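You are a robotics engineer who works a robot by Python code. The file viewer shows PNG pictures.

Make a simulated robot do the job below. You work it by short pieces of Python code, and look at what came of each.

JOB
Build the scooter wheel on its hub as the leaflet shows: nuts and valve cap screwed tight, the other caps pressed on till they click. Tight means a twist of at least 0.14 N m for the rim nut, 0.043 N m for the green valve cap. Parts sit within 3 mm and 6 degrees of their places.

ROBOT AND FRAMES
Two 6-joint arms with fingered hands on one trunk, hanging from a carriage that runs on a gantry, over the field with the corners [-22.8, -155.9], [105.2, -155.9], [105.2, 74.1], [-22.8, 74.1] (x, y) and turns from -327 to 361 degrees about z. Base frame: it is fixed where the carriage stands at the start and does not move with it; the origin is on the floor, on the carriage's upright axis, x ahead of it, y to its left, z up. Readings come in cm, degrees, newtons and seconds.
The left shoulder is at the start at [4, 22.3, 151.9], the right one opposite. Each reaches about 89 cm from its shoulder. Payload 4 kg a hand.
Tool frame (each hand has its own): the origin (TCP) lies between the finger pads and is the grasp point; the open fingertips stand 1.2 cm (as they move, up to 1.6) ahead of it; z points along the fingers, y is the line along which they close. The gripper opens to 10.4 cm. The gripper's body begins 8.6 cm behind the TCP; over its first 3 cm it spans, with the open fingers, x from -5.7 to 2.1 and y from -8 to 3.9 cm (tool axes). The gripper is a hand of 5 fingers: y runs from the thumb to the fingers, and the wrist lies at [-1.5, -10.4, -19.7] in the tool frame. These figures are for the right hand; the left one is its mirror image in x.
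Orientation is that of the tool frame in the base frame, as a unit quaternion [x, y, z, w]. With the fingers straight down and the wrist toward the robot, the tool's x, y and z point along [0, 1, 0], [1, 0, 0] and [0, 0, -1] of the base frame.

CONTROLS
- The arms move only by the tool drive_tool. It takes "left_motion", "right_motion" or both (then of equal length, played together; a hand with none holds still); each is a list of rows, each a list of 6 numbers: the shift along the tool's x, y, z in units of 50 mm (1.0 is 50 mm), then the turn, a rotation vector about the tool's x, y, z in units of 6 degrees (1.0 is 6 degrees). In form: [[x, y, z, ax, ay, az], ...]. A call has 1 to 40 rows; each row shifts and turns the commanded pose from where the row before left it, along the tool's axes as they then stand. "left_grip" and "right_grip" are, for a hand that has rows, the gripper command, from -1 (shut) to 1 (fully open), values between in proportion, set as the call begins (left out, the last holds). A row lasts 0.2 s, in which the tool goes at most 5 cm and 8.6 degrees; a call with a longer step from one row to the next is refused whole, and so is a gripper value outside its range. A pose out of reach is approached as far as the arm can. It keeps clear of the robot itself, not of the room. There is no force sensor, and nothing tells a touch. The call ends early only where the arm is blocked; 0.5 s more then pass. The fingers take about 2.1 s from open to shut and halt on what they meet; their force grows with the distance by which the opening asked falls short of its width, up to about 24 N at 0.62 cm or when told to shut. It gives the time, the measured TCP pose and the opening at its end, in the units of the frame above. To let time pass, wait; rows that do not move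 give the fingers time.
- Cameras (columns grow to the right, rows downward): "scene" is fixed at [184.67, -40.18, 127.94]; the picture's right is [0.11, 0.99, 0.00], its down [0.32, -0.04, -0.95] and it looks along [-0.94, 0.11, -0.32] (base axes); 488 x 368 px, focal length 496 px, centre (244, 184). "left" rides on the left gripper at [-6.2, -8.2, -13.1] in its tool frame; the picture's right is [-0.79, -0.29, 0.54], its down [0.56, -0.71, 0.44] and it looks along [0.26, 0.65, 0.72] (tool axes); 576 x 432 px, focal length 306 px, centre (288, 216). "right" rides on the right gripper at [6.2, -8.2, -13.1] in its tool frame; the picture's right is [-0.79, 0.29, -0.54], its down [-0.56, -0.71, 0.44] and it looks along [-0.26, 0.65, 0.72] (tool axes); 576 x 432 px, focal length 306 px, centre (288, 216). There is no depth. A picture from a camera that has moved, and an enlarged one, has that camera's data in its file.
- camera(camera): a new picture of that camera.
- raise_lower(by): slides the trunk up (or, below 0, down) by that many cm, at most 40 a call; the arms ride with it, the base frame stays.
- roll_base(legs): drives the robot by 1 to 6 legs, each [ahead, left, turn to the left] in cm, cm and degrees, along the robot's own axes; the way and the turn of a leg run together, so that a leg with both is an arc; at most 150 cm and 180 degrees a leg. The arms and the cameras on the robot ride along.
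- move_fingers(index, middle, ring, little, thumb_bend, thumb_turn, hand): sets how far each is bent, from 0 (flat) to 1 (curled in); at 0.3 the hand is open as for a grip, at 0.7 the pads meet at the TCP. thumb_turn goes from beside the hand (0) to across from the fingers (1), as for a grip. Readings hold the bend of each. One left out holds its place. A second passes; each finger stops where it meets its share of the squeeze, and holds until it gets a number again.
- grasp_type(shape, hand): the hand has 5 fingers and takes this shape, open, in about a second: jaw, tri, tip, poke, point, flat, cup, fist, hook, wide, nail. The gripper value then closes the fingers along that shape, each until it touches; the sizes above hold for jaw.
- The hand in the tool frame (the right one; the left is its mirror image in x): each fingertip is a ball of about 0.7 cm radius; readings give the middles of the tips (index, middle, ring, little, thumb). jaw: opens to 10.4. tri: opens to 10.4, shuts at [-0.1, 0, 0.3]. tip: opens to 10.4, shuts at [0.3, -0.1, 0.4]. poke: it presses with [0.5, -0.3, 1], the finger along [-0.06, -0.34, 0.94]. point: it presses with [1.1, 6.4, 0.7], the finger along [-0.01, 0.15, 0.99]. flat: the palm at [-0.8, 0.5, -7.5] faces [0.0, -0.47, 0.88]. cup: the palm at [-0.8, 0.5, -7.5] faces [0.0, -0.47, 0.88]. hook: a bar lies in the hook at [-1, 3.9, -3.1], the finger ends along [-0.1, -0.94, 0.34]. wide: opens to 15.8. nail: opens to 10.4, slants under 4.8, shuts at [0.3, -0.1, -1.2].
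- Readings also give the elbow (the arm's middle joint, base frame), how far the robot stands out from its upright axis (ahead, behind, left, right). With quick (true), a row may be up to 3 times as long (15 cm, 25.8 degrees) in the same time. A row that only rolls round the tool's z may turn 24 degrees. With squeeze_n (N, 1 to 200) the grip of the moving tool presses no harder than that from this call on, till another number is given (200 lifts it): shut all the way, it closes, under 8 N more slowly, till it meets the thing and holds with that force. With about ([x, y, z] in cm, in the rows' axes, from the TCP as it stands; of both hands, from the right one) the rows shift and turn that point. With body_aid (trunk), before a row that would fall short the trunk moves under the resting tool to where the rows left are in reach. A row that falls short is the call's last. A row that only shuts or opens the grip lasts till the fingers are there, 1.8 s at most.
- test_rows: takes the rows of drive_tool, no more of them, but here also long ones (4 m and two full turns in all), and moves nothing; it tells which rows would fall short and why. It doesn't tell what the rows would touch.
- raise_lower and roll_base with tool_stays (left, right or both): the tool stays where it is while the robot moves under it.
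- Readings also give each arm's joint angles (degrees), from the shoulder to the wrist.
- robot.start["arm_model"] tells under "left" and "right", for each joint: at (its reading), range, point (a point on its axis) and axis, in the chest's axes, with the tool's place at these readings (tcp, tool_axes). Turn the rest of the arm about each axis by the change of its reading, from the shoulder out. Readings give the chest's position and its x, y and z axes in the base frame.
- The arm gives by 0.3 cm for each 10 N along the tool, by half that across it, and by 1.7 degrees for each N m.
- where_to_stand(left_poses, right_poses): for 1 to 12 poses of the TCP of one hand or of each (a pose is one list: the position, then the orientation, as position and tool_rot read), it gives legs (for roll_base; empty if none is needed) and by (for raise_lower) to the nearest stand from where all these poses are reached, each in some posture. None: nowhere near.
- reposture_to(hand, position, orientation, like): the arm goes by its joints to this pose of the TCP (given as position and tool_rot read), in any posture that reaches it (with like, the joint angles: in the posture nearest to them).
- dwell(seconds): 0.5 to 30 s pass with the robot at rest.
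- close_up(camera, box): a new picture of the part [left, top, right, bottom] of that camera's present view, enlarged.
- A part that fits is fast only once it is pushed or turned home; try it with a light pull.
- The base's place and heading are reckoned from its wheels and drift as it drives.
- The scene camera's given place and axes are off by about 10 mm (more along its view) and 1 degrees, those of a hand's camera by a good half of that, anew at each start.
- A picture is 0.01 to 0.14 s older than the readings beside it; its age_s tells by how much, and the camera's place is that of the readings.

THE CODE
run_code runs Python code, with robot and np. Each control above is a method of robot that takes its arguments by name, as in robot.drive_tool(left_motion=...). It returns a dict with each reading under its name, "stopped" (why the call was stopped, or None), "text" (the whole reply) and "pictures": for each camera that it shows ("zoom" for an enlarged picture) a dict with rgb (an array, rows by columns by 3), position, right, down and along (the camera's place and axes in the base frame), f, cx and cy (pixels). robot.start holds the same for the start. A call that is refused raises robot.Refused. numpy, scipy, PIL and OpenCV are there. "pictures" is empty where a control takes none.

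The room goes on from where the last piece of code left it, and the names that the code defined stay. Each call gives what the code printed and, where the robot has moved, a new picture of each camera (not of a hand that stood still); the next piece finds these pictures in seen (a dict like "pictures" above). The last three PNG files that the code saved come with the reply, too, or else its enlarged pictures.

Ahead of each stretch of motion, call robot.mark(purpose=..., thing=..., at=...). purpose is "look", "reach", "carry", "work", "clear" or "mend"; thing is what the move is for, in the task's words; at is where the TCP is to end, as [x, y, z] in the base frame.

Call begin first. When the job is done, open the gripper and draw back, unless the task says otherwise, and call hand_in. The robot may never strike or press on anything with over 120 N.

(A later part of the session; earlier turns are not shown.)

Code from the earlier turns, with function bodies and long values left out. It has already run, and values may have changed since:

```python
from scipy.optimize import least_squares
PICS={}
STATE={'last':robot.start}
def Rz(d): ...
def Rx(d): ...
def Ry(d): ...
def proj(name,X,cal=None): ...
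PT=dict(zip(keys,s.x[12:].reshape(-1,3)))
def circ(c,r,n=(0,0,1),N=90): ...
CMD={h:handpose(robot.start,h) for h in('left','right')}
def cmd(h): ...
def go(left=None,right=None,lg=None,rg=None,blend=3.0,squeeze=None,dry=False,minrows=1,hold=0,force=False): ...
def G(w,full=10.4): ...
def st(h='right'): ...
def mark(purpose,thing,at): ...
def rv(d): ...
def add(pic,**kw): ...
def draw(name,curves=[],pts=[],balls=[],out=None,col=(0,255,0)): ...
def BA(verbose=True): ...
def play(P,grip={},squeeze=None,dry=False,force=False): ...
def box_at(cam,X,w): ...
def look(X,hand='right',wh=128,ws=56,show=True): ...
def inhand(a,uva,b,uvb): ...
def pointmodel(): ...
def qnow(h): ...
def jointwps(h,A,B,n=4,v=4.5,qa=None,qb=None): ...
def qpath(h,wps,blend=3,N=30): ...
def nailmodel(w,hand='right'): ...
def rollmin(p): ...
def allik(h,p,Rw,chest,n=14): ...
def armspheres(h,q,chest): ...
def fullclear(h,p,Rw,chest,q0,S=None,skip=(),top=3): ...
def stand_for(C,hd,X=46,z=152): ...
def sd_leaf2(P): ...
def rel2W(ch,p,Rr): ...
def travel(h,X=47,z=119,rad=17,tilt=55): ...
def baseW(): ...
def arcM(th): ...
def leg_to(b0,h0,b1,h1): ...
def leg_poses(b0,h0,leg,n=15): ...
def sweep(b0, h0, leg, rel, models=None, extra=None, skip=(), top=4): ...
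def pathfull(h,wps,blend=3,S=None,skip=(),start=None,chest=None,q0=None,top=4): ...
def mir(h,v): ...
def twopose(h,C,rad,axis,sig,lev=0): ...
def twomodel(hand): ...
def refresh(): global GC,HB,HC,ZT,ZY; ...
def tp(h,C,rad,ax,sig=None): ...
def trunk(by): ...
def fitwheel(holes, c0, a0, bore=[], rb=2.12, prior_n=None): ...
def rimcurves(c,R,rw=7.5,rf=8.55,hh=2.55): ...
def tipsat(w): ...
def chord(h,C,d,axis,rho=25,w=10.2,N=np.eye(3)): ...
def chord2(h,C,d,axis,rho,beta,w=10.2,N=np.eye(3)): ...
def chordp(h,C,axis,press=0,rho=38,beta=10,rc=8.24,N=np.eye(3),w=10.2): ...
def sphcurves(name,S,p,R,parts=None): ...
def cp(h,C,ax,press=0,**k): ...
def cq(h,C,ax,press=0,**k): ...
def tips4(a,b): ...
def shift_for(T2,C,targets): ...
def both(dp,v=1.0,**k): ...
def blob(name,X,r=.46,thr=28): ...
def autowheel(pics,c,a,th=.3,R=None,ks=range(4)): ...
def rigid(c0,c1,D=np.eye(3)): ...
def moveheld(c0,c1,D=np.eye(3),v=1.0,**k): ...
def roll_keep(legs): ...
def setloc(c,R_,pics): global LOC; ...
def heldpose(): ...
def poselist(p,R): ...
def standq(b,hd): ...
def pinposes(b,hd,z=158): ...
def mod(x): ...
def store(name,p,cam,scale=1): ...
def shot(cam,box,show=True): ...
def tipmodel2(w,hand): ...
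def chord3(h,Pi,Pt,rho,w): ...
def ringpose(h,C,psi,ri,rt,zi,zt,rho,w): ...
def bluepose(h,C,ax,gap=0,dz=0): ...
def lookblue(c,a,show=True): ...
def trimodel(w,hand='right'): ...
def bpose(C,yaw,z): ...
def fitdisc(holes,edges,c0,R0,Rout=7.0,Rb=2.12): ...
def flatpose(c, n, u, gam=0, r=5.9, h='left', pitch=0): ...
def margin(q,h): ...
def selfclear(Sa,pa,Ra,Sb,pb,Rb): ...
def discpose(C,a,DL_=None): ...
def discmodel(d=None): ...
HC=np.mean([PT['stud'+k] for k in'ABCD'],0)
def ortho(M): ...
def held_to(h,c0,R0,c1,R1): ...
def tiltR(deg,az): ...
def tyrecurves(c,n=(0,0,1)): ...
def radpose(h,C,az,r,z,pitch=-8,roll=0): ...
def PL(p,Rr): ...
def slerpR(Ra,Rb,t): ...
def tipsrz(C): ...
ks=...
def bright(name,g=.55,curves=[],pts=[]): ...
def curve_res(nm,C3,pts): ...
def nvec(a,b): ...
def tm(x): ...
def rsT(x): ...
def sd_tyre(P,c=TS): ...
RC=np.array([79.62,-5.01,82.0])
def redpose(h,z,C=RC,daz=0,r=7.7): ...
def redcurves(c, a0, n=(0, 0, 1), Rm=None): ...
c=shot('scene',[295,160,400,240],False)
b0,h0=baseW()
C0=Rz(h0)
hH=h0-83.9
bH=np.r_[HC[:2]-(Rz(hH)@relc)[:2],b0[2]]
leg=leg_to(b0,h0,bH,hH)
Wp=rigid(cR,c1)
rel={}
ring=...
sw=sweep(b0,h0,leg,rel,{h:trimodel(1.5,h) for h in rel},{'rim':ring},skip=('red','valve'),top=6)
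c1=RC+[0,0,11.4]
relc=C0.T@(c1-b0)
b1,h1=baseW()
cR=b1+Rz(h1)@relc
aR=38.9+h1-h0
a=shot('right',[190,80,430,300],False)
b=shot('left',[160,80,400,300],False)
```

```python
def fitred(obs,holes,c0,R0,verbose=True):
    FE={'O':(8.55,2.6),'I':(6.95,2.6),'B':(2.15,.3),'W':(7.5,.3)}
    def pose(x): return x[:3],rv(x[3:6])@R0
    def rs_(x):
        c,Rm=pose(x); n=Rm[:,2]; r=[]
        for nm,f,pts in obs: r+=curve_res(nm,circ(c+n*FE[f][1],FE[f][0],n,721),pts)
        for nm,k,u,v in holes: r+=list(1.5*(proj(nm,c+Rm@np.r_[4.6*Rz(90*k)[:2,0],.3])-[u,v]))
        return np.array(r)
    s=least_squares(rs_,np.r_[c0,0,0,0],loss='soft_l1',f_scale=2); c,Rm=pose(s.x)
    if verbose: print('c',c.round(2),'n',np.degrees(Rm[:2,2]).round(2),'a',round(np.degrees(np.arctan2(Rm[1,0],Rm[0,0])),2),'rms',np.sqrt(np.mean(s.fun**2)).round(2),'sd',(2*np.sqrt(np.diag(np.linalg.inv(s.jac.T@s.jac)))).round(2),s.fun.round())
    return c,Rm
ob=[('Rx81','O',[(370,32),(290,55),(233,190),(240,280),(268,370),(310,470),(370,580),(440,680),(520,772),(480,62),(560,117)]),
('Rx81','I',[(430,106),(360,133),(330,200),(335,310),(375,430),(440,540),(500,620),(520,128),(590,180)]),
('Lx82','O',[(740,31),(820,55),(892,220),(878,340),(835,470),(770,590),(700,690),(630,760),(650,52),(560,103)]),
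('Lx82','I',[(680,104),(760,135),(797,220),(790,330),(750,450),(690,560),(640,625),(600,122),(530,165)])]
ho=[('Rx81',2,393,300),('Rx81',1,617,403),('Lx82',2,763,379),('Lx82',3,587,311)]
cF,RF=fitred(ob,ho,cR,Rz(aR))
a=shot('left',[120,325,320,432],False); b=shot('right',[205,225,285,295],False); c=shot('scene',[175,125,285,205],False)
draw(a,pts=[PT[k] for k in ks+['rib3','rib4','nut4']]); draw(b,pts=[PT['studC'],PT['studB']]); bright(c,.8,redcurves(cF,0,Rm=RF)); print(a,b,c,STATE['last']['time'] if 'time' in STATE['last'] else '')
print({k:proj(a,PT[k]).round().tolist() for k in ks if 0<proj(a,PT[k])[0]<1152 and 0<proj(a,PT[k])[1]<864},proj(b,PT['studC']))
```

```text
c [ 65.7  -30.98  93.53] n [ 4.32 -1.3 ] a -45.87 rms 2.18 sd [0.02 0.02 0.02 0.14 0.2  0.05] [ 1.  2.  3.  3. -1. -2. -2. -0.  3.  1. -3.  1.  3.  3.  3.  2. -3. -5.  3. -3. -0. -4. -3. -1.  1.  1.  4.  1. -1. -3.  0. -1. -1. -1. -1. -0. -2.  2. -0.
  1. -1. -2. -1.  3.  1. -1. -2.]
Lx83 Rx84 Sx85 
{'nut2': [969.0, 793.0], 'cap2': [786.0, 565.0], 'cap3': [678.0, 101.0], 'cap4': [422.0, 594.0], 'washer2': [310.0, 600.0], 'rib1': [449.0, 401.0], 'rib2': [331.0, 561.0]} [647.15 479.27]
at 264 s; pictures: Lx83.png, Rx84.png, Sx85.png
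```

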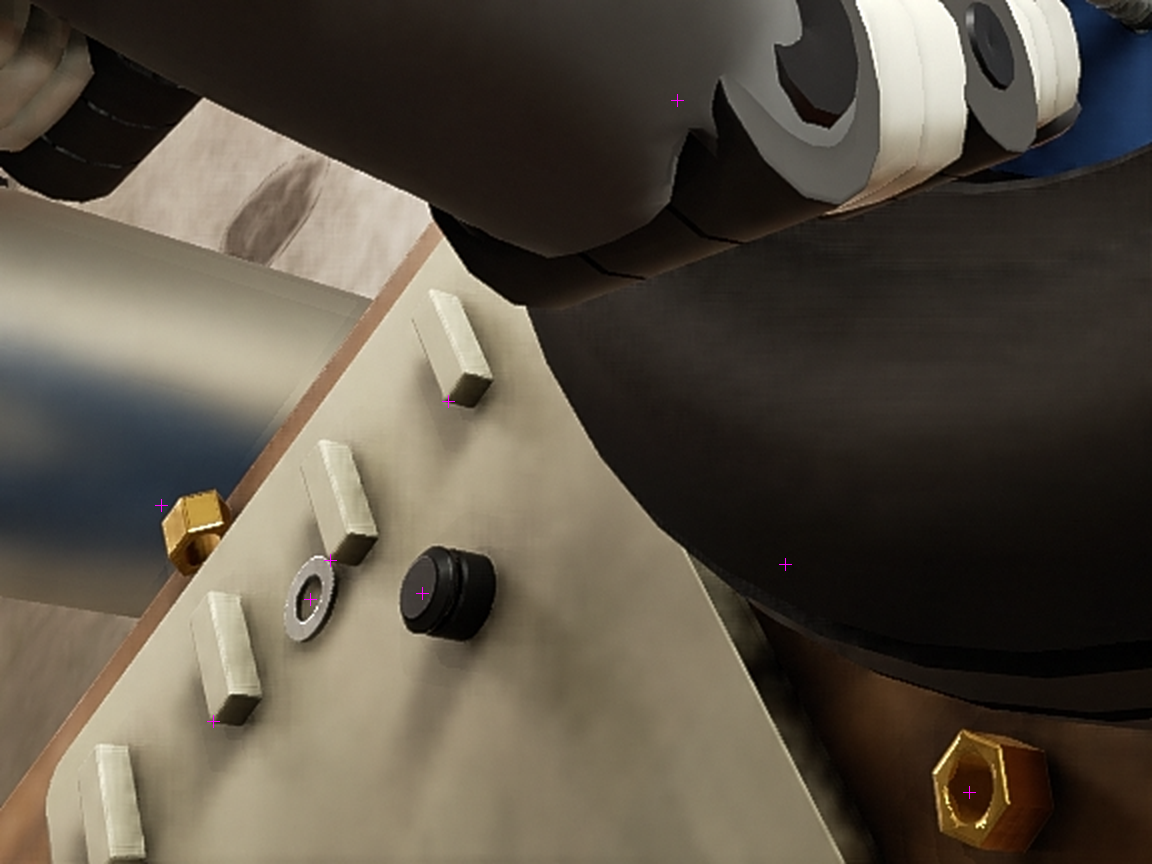

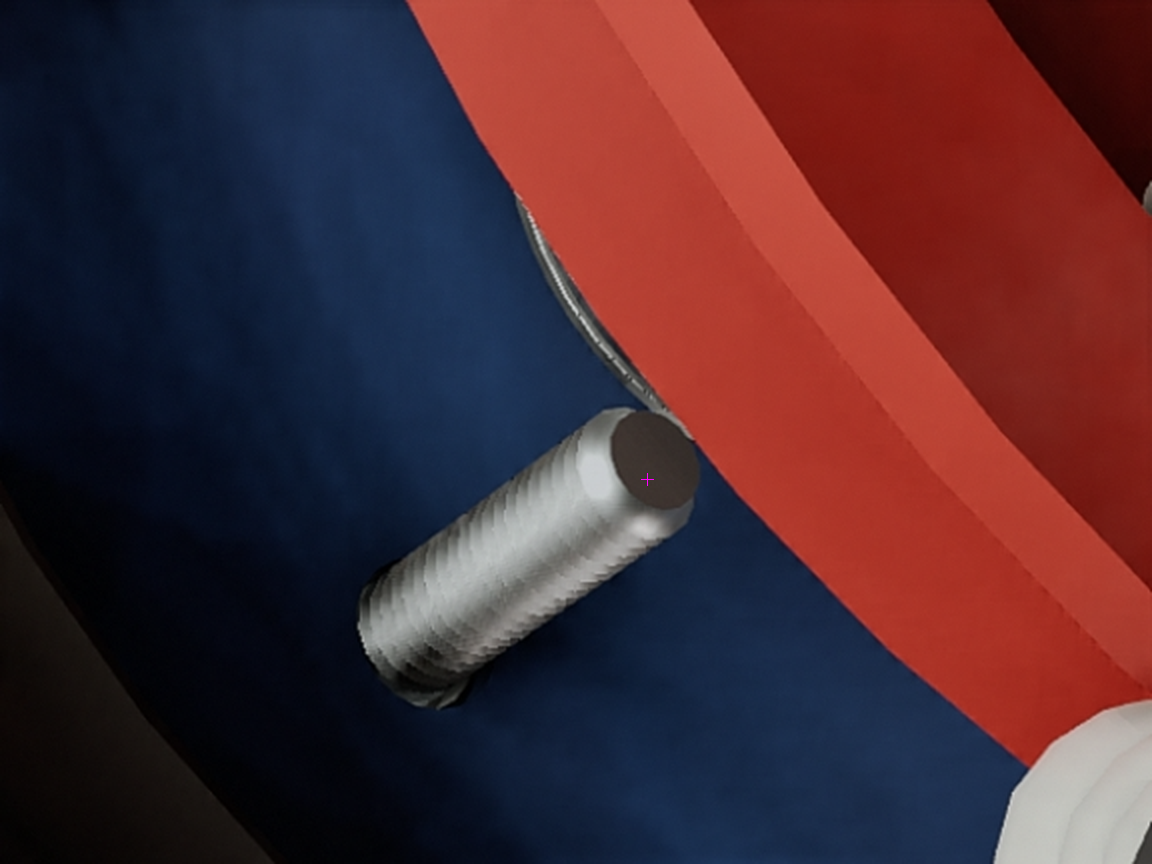

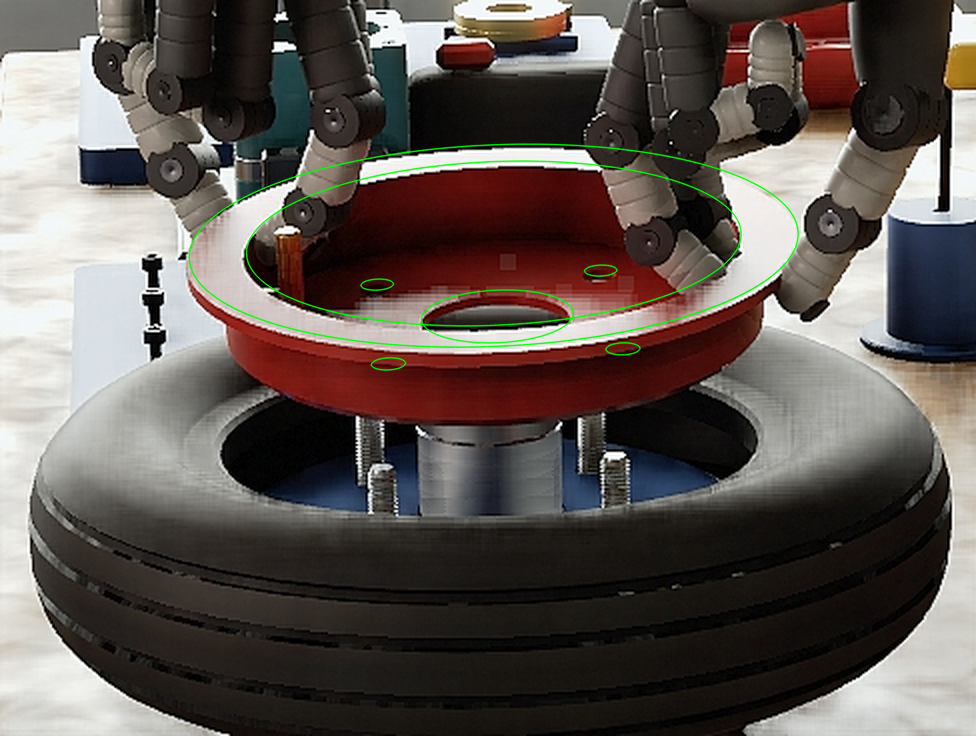

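```python
add('Lx83',nut2=(970,789),cap4=(423,591),washer2=(311,598)); add('Rx84',studC=(655,459))
BA()
ob+=[('Sx85','O',[(520,149),(400,157),(300,185),(205,281),(300,335),(460,354),(600,339),(720,303)]),('Sx85','I',[(500,167),(400,177),(300,207),(340,318),(470,331),(620,312)])]
cF,RF=fitred(ob,ho,cF,RF)
R1=Ry(-.6)@Rx(-.3)@Rz(-45); cA=np.r_[HC[:2],92.15]
D=R1@RF.T
moveheld(cF,cA,D,v=.7); tipsrz(cA)
a=shot('right',[190,80,430,300],False); b=shot('left',[160,80,400,300],False); c=shot('scene',[175,125,285,205],False)
for nm in(a,b,c): bright(nm,.7,redcurves(cA,-45))
print(a,b,c)
```

```text
tip b2 [-0.05, -2.72, 0.27] [ 0.12 -0.1 ]
rms 0.5517581066851586
scene [ 0.06  0.33 -0.65 -0.21 -0.49  0.9 ] +- [0.28 0.11 0.18 0.05 0.11 0.06]
right [-0.7   0.2   0.3   0.   -0.05  0.03] +- [0.03 0.03 0.04 0.05 0.05 0.06]
left [ 0.1   0.52 -0.25  0.31  0.47  0.18] +- [0.05 0.05 0.05 0.08 0.07 0.08]
stand 12 [0.03 0.07 0.01 0.07] +- [0.11 0.13 0.02 0.14]
stand 14 [ 0.02  0.03 -0.    0.06] +- [0.12 0.15 0.02 0.19]
('left', 242.6) [-0.01 -0.03  0.01 -0.07 -0.05 -0.03]
('right', 242.6) [ 0.01  0.03  0.04  0.04 -0.03  0.02]
('left', 263.6) [ 0.02  0.03 -0.    0.03 -0.03  0.02]
('right', 263.6) [-0.02 -0.03 -0.03 -0.03  0.03 -0.01]
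c [ 65.7  -31.04  93.44] n [ 4.31 -1.37] a -45.67 rms 2.74 sd [0.01 0.01 0.01 0.09 0.09 0.25] [ 1.  3.  4.  4. -1. -2. -2. -0.  3.  1. -3.  2.  4.  4.  3.  2. -3. -5.  3. -3.  1. -3. -3. -1.  1.  1.  4.  1.  0. -1.  1. -1. -1. -2. -2. -1. -2.  3.  1.
 -2. -1. -6. -9. -0.  3. -0. -4. -2. -3. -4.  0.  2.  0.  1. -1. -2. -3.  4.  0.  1. -1.]
left w  [[6.44, 2.18], [6.42, 2.36], [8.82, 2.05]] err [-0.25  0.02  0.05]
right w  [[6.47, 1.97], [6.52, 2.19], [8.88, 1.72]] err [-0.13  0.11 -0.19]
Rx86 Lx87 Sx88
at 265 s; pictures: scene, right, left, Rx86.png, Lx87.png, Sx88.png
```

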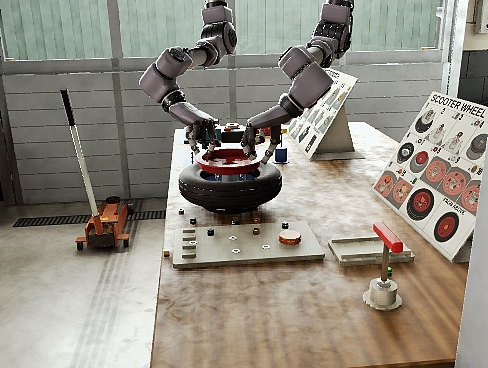

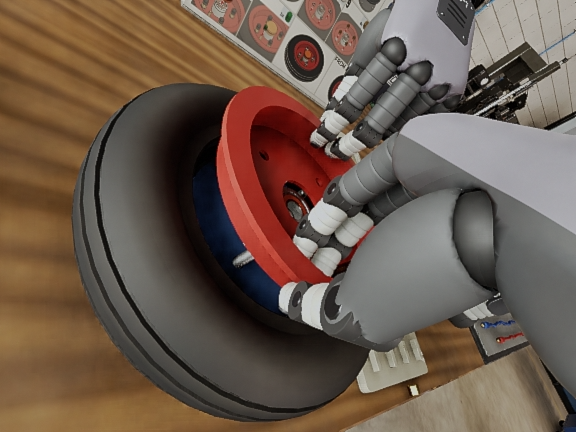

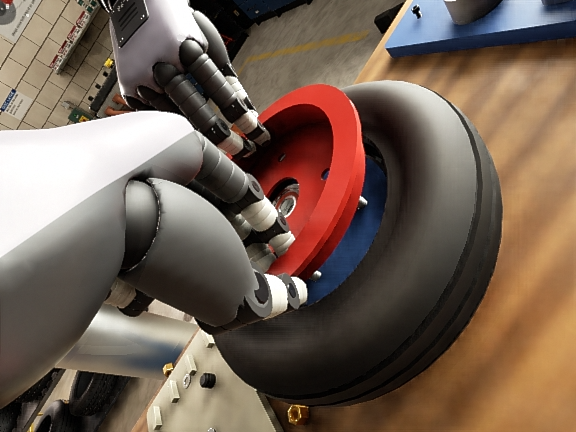

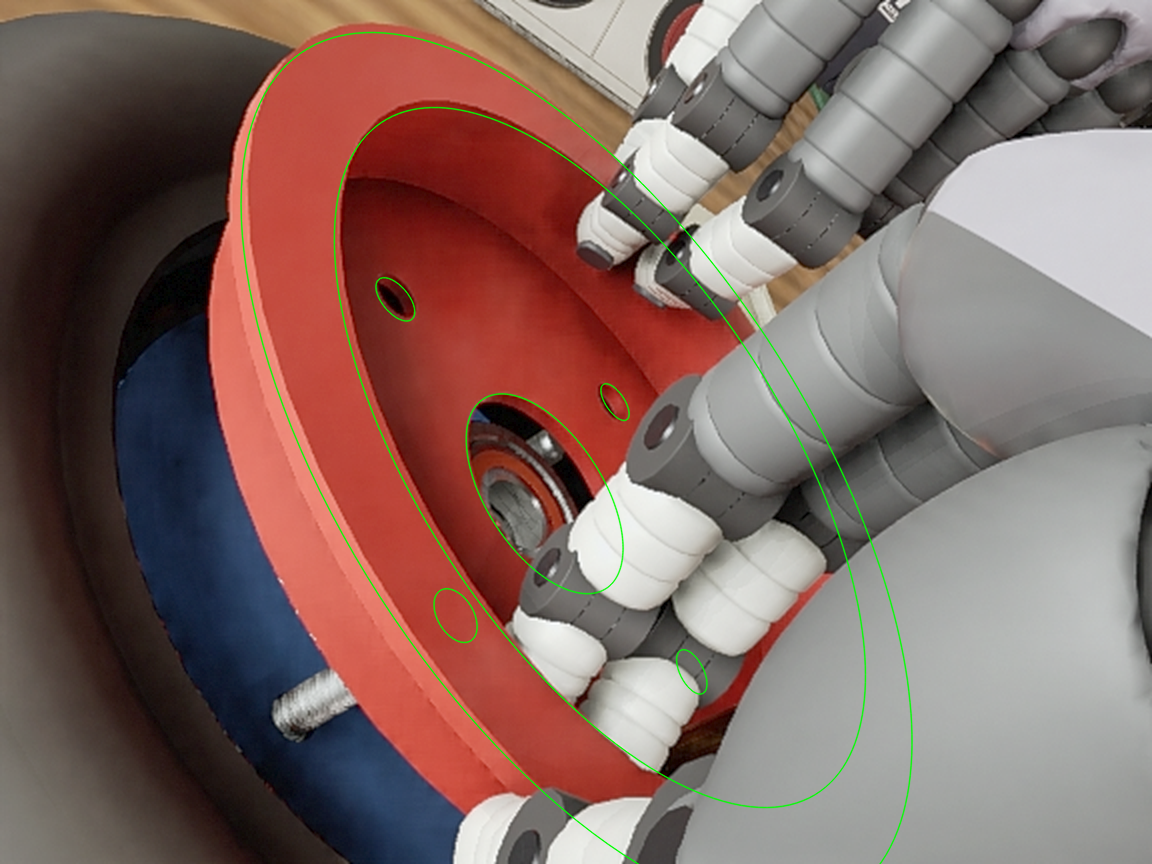

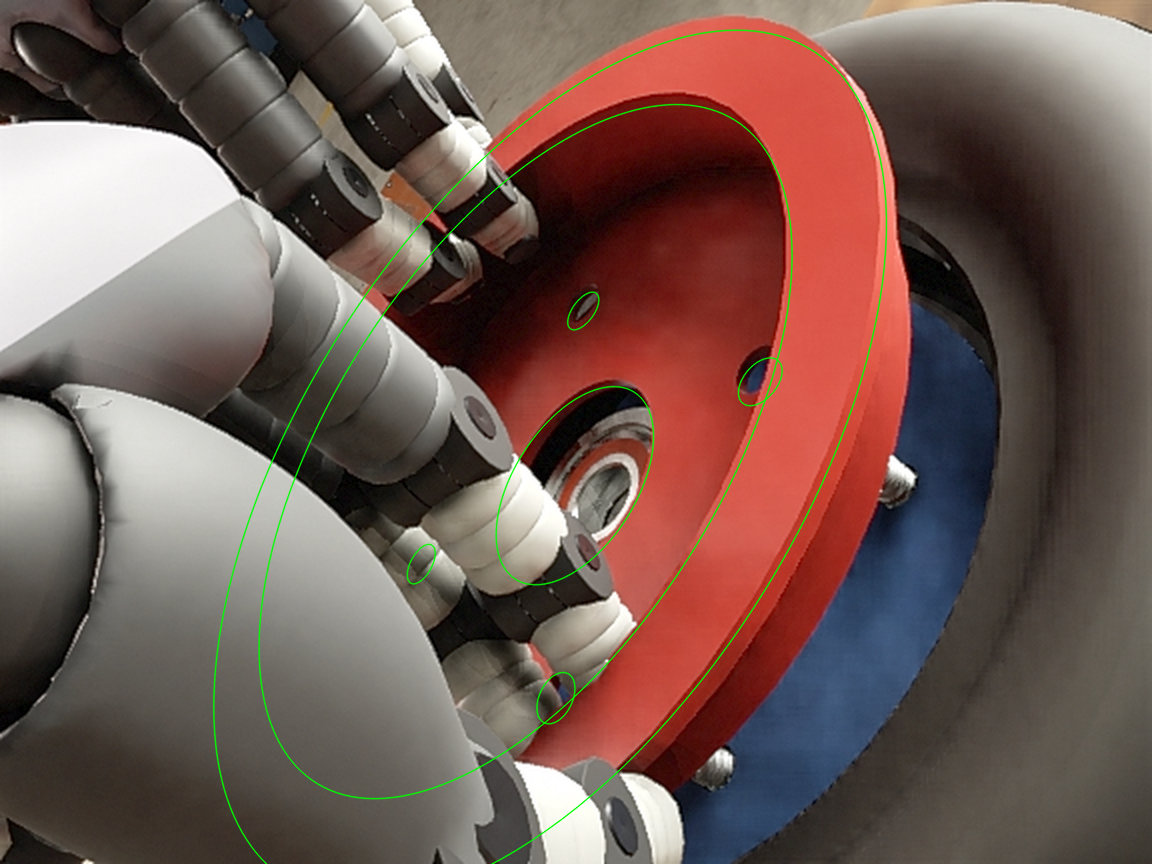

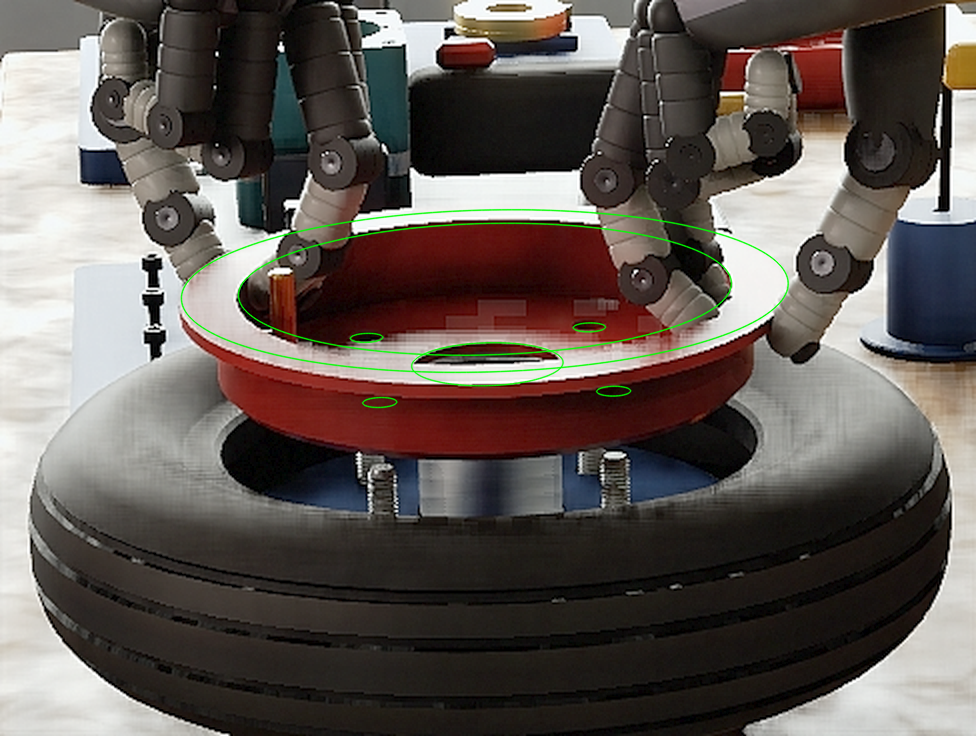

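```python
from scipy.ndimage import map_coordinates, gaussian_filter
def snap(nm,C3,pts,w=6):
    p=PICS[nm]; s=p['scale']; im=gaussian_filter(np.log(p['rgb'].astype(float)+12),(.6,.6,0)); C=proj(nm,C3); out=[]
    for q in pts:
        i=min(np.argmin(((C-q)**2).sum(1)),len(C)-2); t=C[i+1]-C[i]; t/=np.linalg.norm(t); nn=np.array([-t[1],t[0]])
        ds=np.arange(-w-1,w+1.01,.25); P=(np.array(q)+ds[:,None,None]*nn+np.arange(-4,5,2)[None,:,None]*t)/s-.5
        v=np.stack([map_coordinates(im[...,k],[P[...,1],P[...,0]],order=3,mode='nearest').mean(1) for k in range(3)],1)
        g=np.linalg.norm(v[8:]-v[:-8],axis=1); out.append(tuple(np.array(q)+ds[4:-4][np.argmax(g)]*nn))
    return out
FE={'O':(8.55,2.6),'I':(6.95,2.6),'B':(2.15,.3),'W':(7.5,.3)}
def snapall(ob,c,Rm,w=6): return [(nm,f,snap(nm,circ(c+Rm[:,2]*FE[f][1],FE[f][0],Rm[:,2],721),pts,w)) for nm,f,pts in ob]
ob=[('Rx86','O',[(380,23),(300,48),(248,190),(254,280),(282,380),(325,480),(385,590),(450,690),(480,52),(560,110)]),
('Rx86','I',[(435,100),(370,125),(342,200),(347,310),(388,430),(450,540),(490,598),(520,122),(590,175)]),
('Rx86','B',[(490,394),(469,430),(520,402),(565,450),(480,495)]),
('Lx87','O',[(730,16),(810,40),(878,220),(866,340),(825,470),(762,590),(695,690),(640,40),(560,97)]),
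('Lx87','I',[(675,93),(750,120),(785,220),(778,330),(742,445),(685,560),(650,612),(600,112),(530,157)]),
('Lx87','B',[(610,380),(648,410),(648,465),(560,408),(625,515)]),
('Sx88','O',[(500,209),(400,215),(300,368),(460,384),(600,372),(720,340),(230,343)]),('Sx88','I',[(500,224),(400,232),(340,353),(470,364),(620,347)])]
ho=[('Rx86',2,398,294),('Rx86',1,612,403),('Lx87',2,759,371),('Lx87',3,584,304)]
cF,RF=fitred(ob,ho,cA,Rz(-45)); ob2=snapall(ob,cF,RF); cF,RF=fitred(ob2,ho,cF,RF)
cF2,RF2=fitred(ob2[:6],ho,cF,RF)
for nm in('Rx86','Lx87'): bright(nm,.7,redcurves(cF,0,Rm=RF))
```

```text
c [ 65.64 -31.31  92.15] n [ 1.58 -0.35] a -45.22 rms 3.57 sd [0.01 0.01 0.01 0.1  0.13 0.15] [  2.  -0.   0.   3.   2.  -0.  -0.   4.   4.  -0.   2.   3.  -0.   2.  -0.  -5.  -6.   5.   1.  -2.  -5.  -5. -12.  -2.   3.   1.  -2.   1.   3.   1.   3.
   1.  -8.   3.   5.  -1.  -1.  -1.   1.   1.   1.  -2.   1.  -4.  -2.  -0.  -3.  -7.  -7.   1.   3.   2.  -1.  -3.  -7.  -8.   1.   2.   1.  -4.  -1.  -3.
  -1.   1.   4.   1.   1.]
c [ 65.63 -31.33  92.16] n [ 1.66 -0.43] a -45.22 rms 2.99 sd [0.01 0.01 0.01 0.1  0.14 0.27] [  0.   0.   1.   1.   1.   0.  -0.  -0.   0.   1.   1.   0.   1.  -0.  -0.  -1.  -1.   1.   1.  -8.  -4.  -1. -13.  -3.   1.   1.   2.   0.   0.   0.  -0.
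   2.  -4.   1.   2.   2.   1.   0.   0.   0.   1.   1.  -1.  -4.  -2.  -0.  -7.  -9.  -2.   4.   4.   5.   5.   2.  -4.  -3.  -2.   3.  -3.  -4.  -1.  -3.
   0.  -0.   2.  -0.  -1.]
c [ 65.63 -31.34  92.19] n [ 1.4  -0.28] a -45.3 rms 2.61 sd [0.01 0.01 0.01 0.1  0.14 0.28] [  0.   0.   0.  -0.   0.   0.   0.   1.   0.   0.   1.   0.   0.  -0.  -0.  -0.   0.   0.   0.  -8.  -3.  -2. -14.  -2.   1.   1.   1.  -0.  -0.   0.   0.
   1.  -4.   1.   1.   1.   0.   0.   1.   1.   0.  -0.  -1.  -3.  -1.  -2.  -6.  -3.  -1.  -1.  -1.  -1.   2.  -1.  -2.]
at 265 s; pictures: Rx86.png, Lx87.png
```

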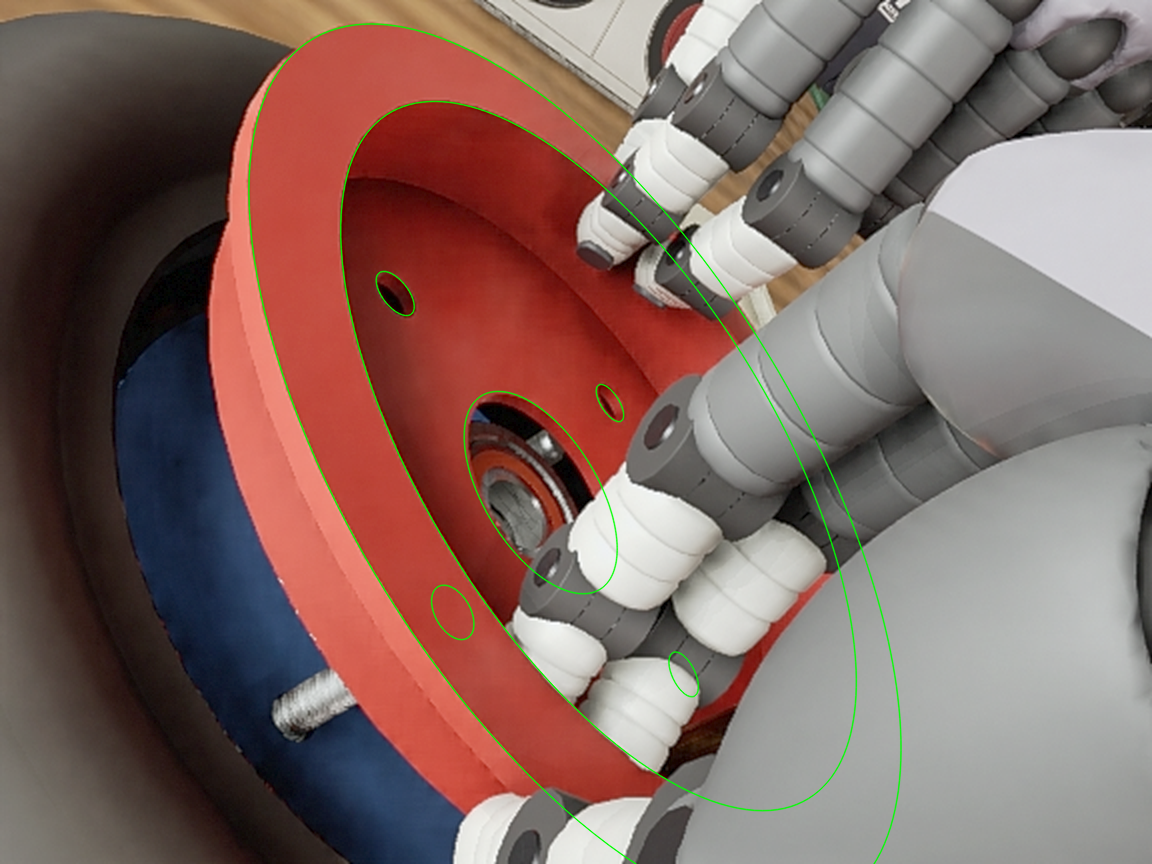

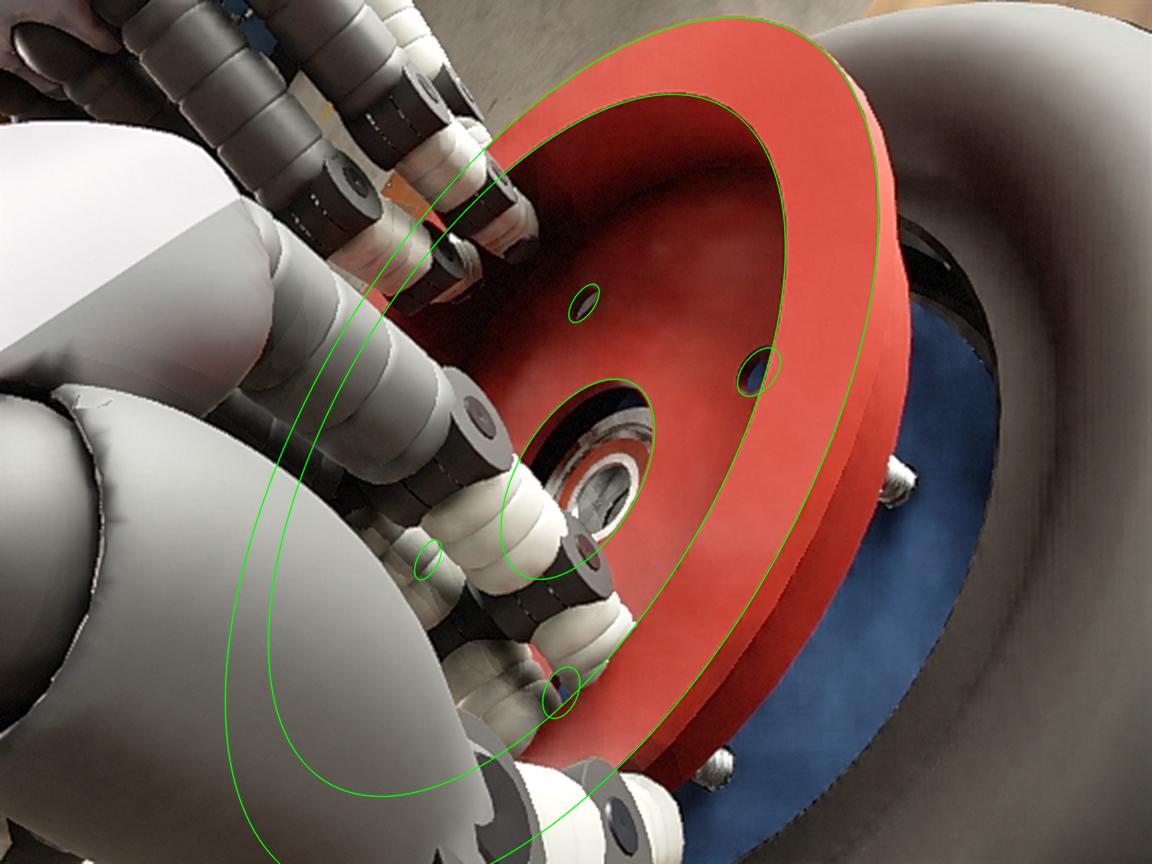

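```python
cF=np.array([65.63,-31.335,92.17]); R1=Ry(-.6)@Rx(-.2)@Rz(-45); D=R1@RF.T
cA=np.r_[HC[:2]+[.03,0],91.85]; cB=np.r_[HC[:2]+[.04,0],90.0]
WW={h:[(*rigid(cF,c,D)[h],v) for c,v in((cA,.5),(cB,.55))] for h in('left','right')}
go(left=WW['left'],right=WW['right'],blend=.2); tipsrz(cB)
a=shot('right',[190,80,430,300],False); b=shot('left',[160,80,400,300],False); c=shot('scene',[175,135,285,215],False)
for nm in(a,b,c): bright(nm,.7,redcurves(cB,-45))
print(a,b,c)
```

```text
left w  [[6.43, 2.15], [6.42, 2.4], [8.81, 2.06]] err [-0.21 -0.08  0.02]
right w  [[6.5, 1.95], [6.38, 2.26], [8.7, 1.77]] err [-0.1   0.18 -0.08]
Rx89 Lx90 Sx91
at 267 s; pictures: scene, right, left, Rx89.png, Lx90.png, Sx91.png
```

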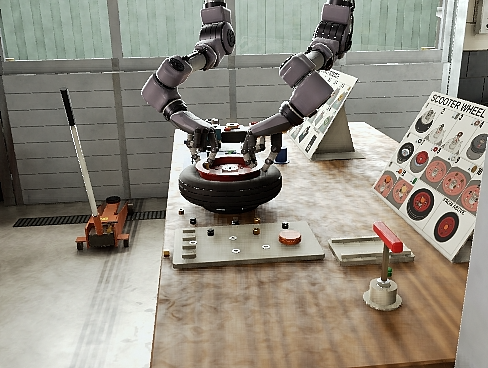

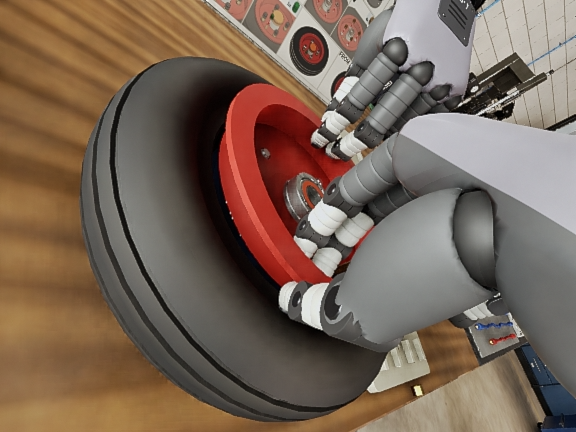

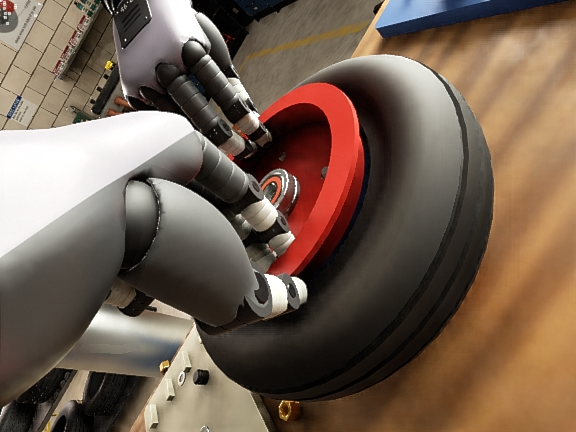

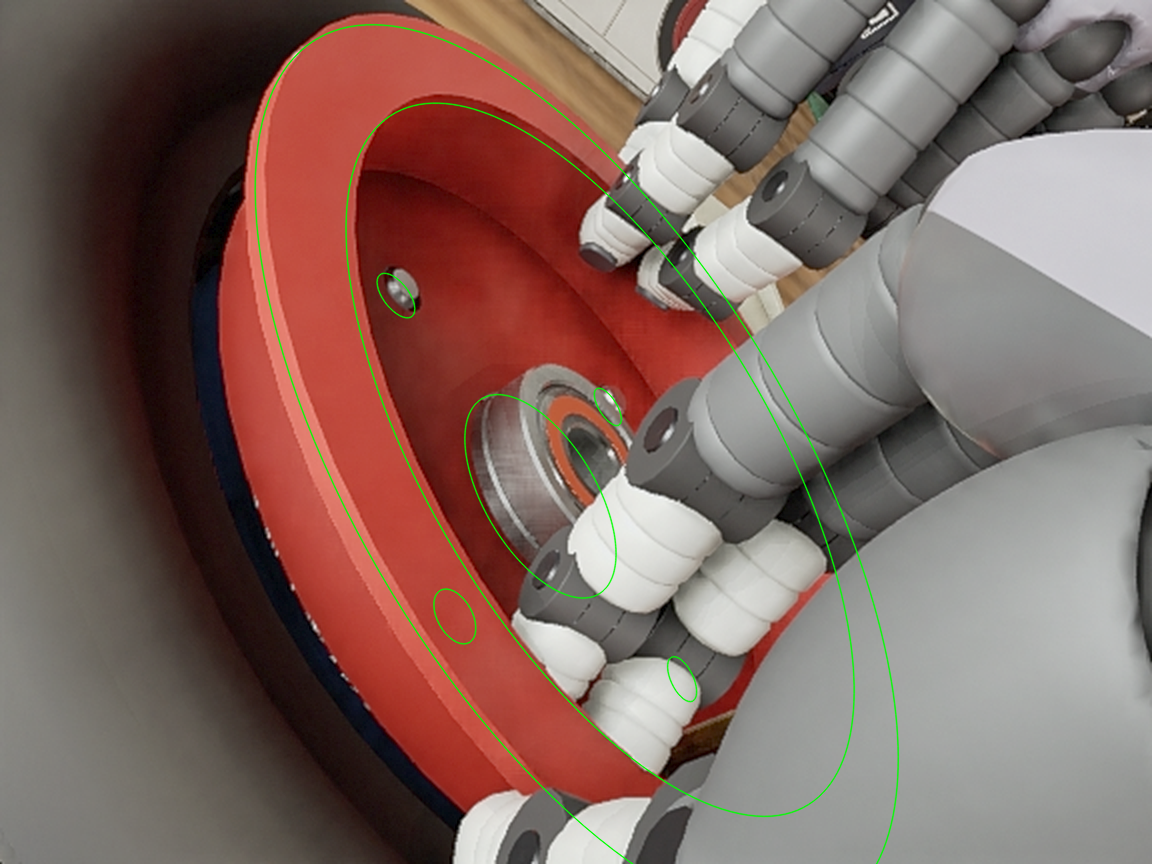

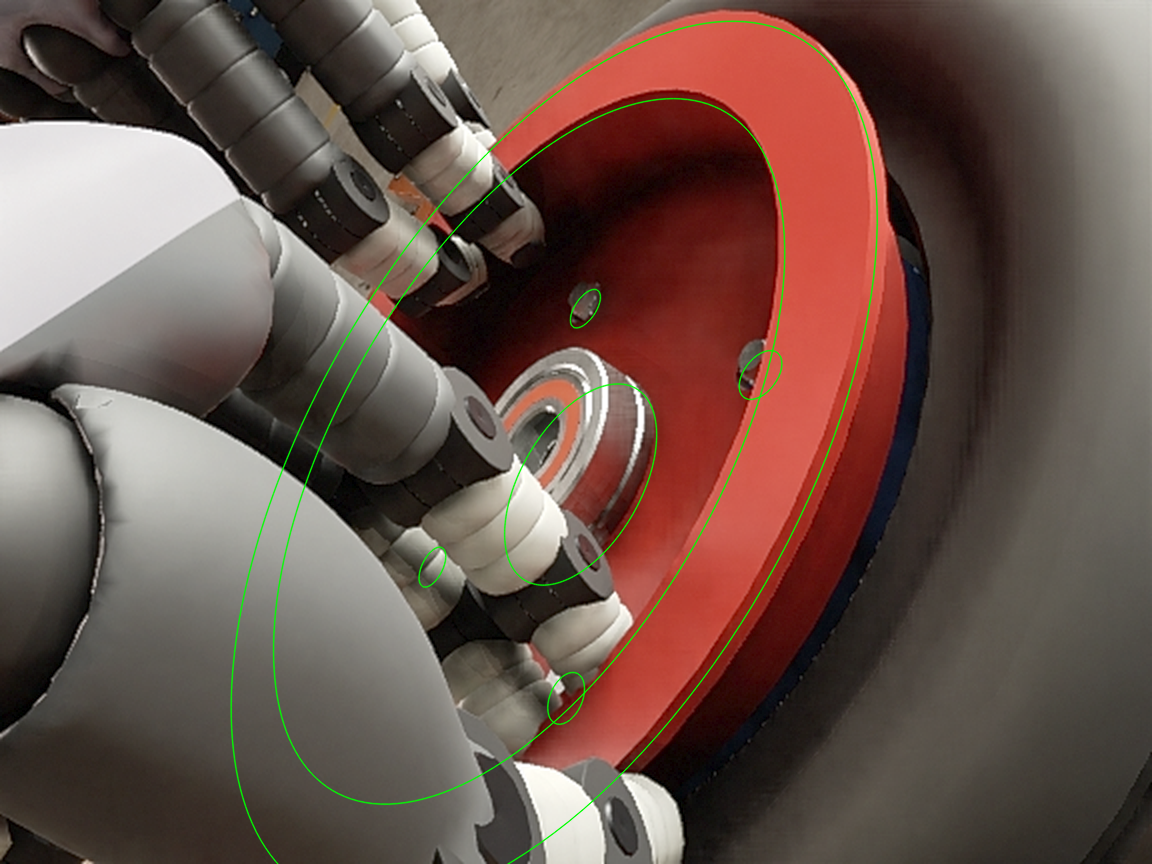

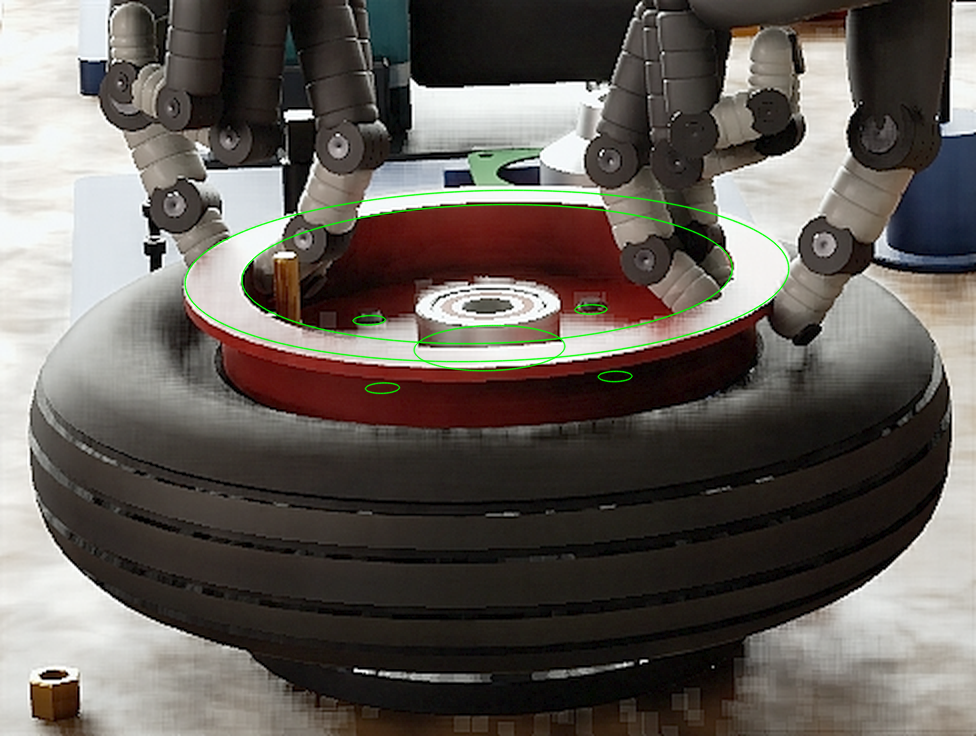

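```python
both([0,0,-.25],.3)
mark('clear','red rim',cmd('right')[0]+[0,0,3])
P={h:[(cmd(h)[0]+[0,0,dz],cmd(h)[1]) for dz in(0,.15,.4,.7,.9,.9)] for h in('left','right')}
play(P,{'left':G(2.8),'right':G(2.8)},squeeze=15)
cS=np.r_[HC[:2],88.08]; tipsrz(cS)
a=shot('right',[160,80,430,330],False); b=shot('left',[160,80,430,330],False); c=shot('scene',[175,135,285,215],False)
for nm in(a,b,c): bright(nm,.7,redcurves(cS,-45))
print(a,b,c)
```

```text
left w  [[5.66, 4.86], [5.7, 5.22], [9.98, 4.62]] err [-0.2   0.12  0.08]
right w  [[5.54, 4.59], [5.55, 4.92], [10.04, 3.98]] err [-0.08  0.08 -0.04]
Rx92 Lx93 Sx94
at 270 s; pictures: scene, right, left, Rx92.png, Lx93.png, Sx94.png
```

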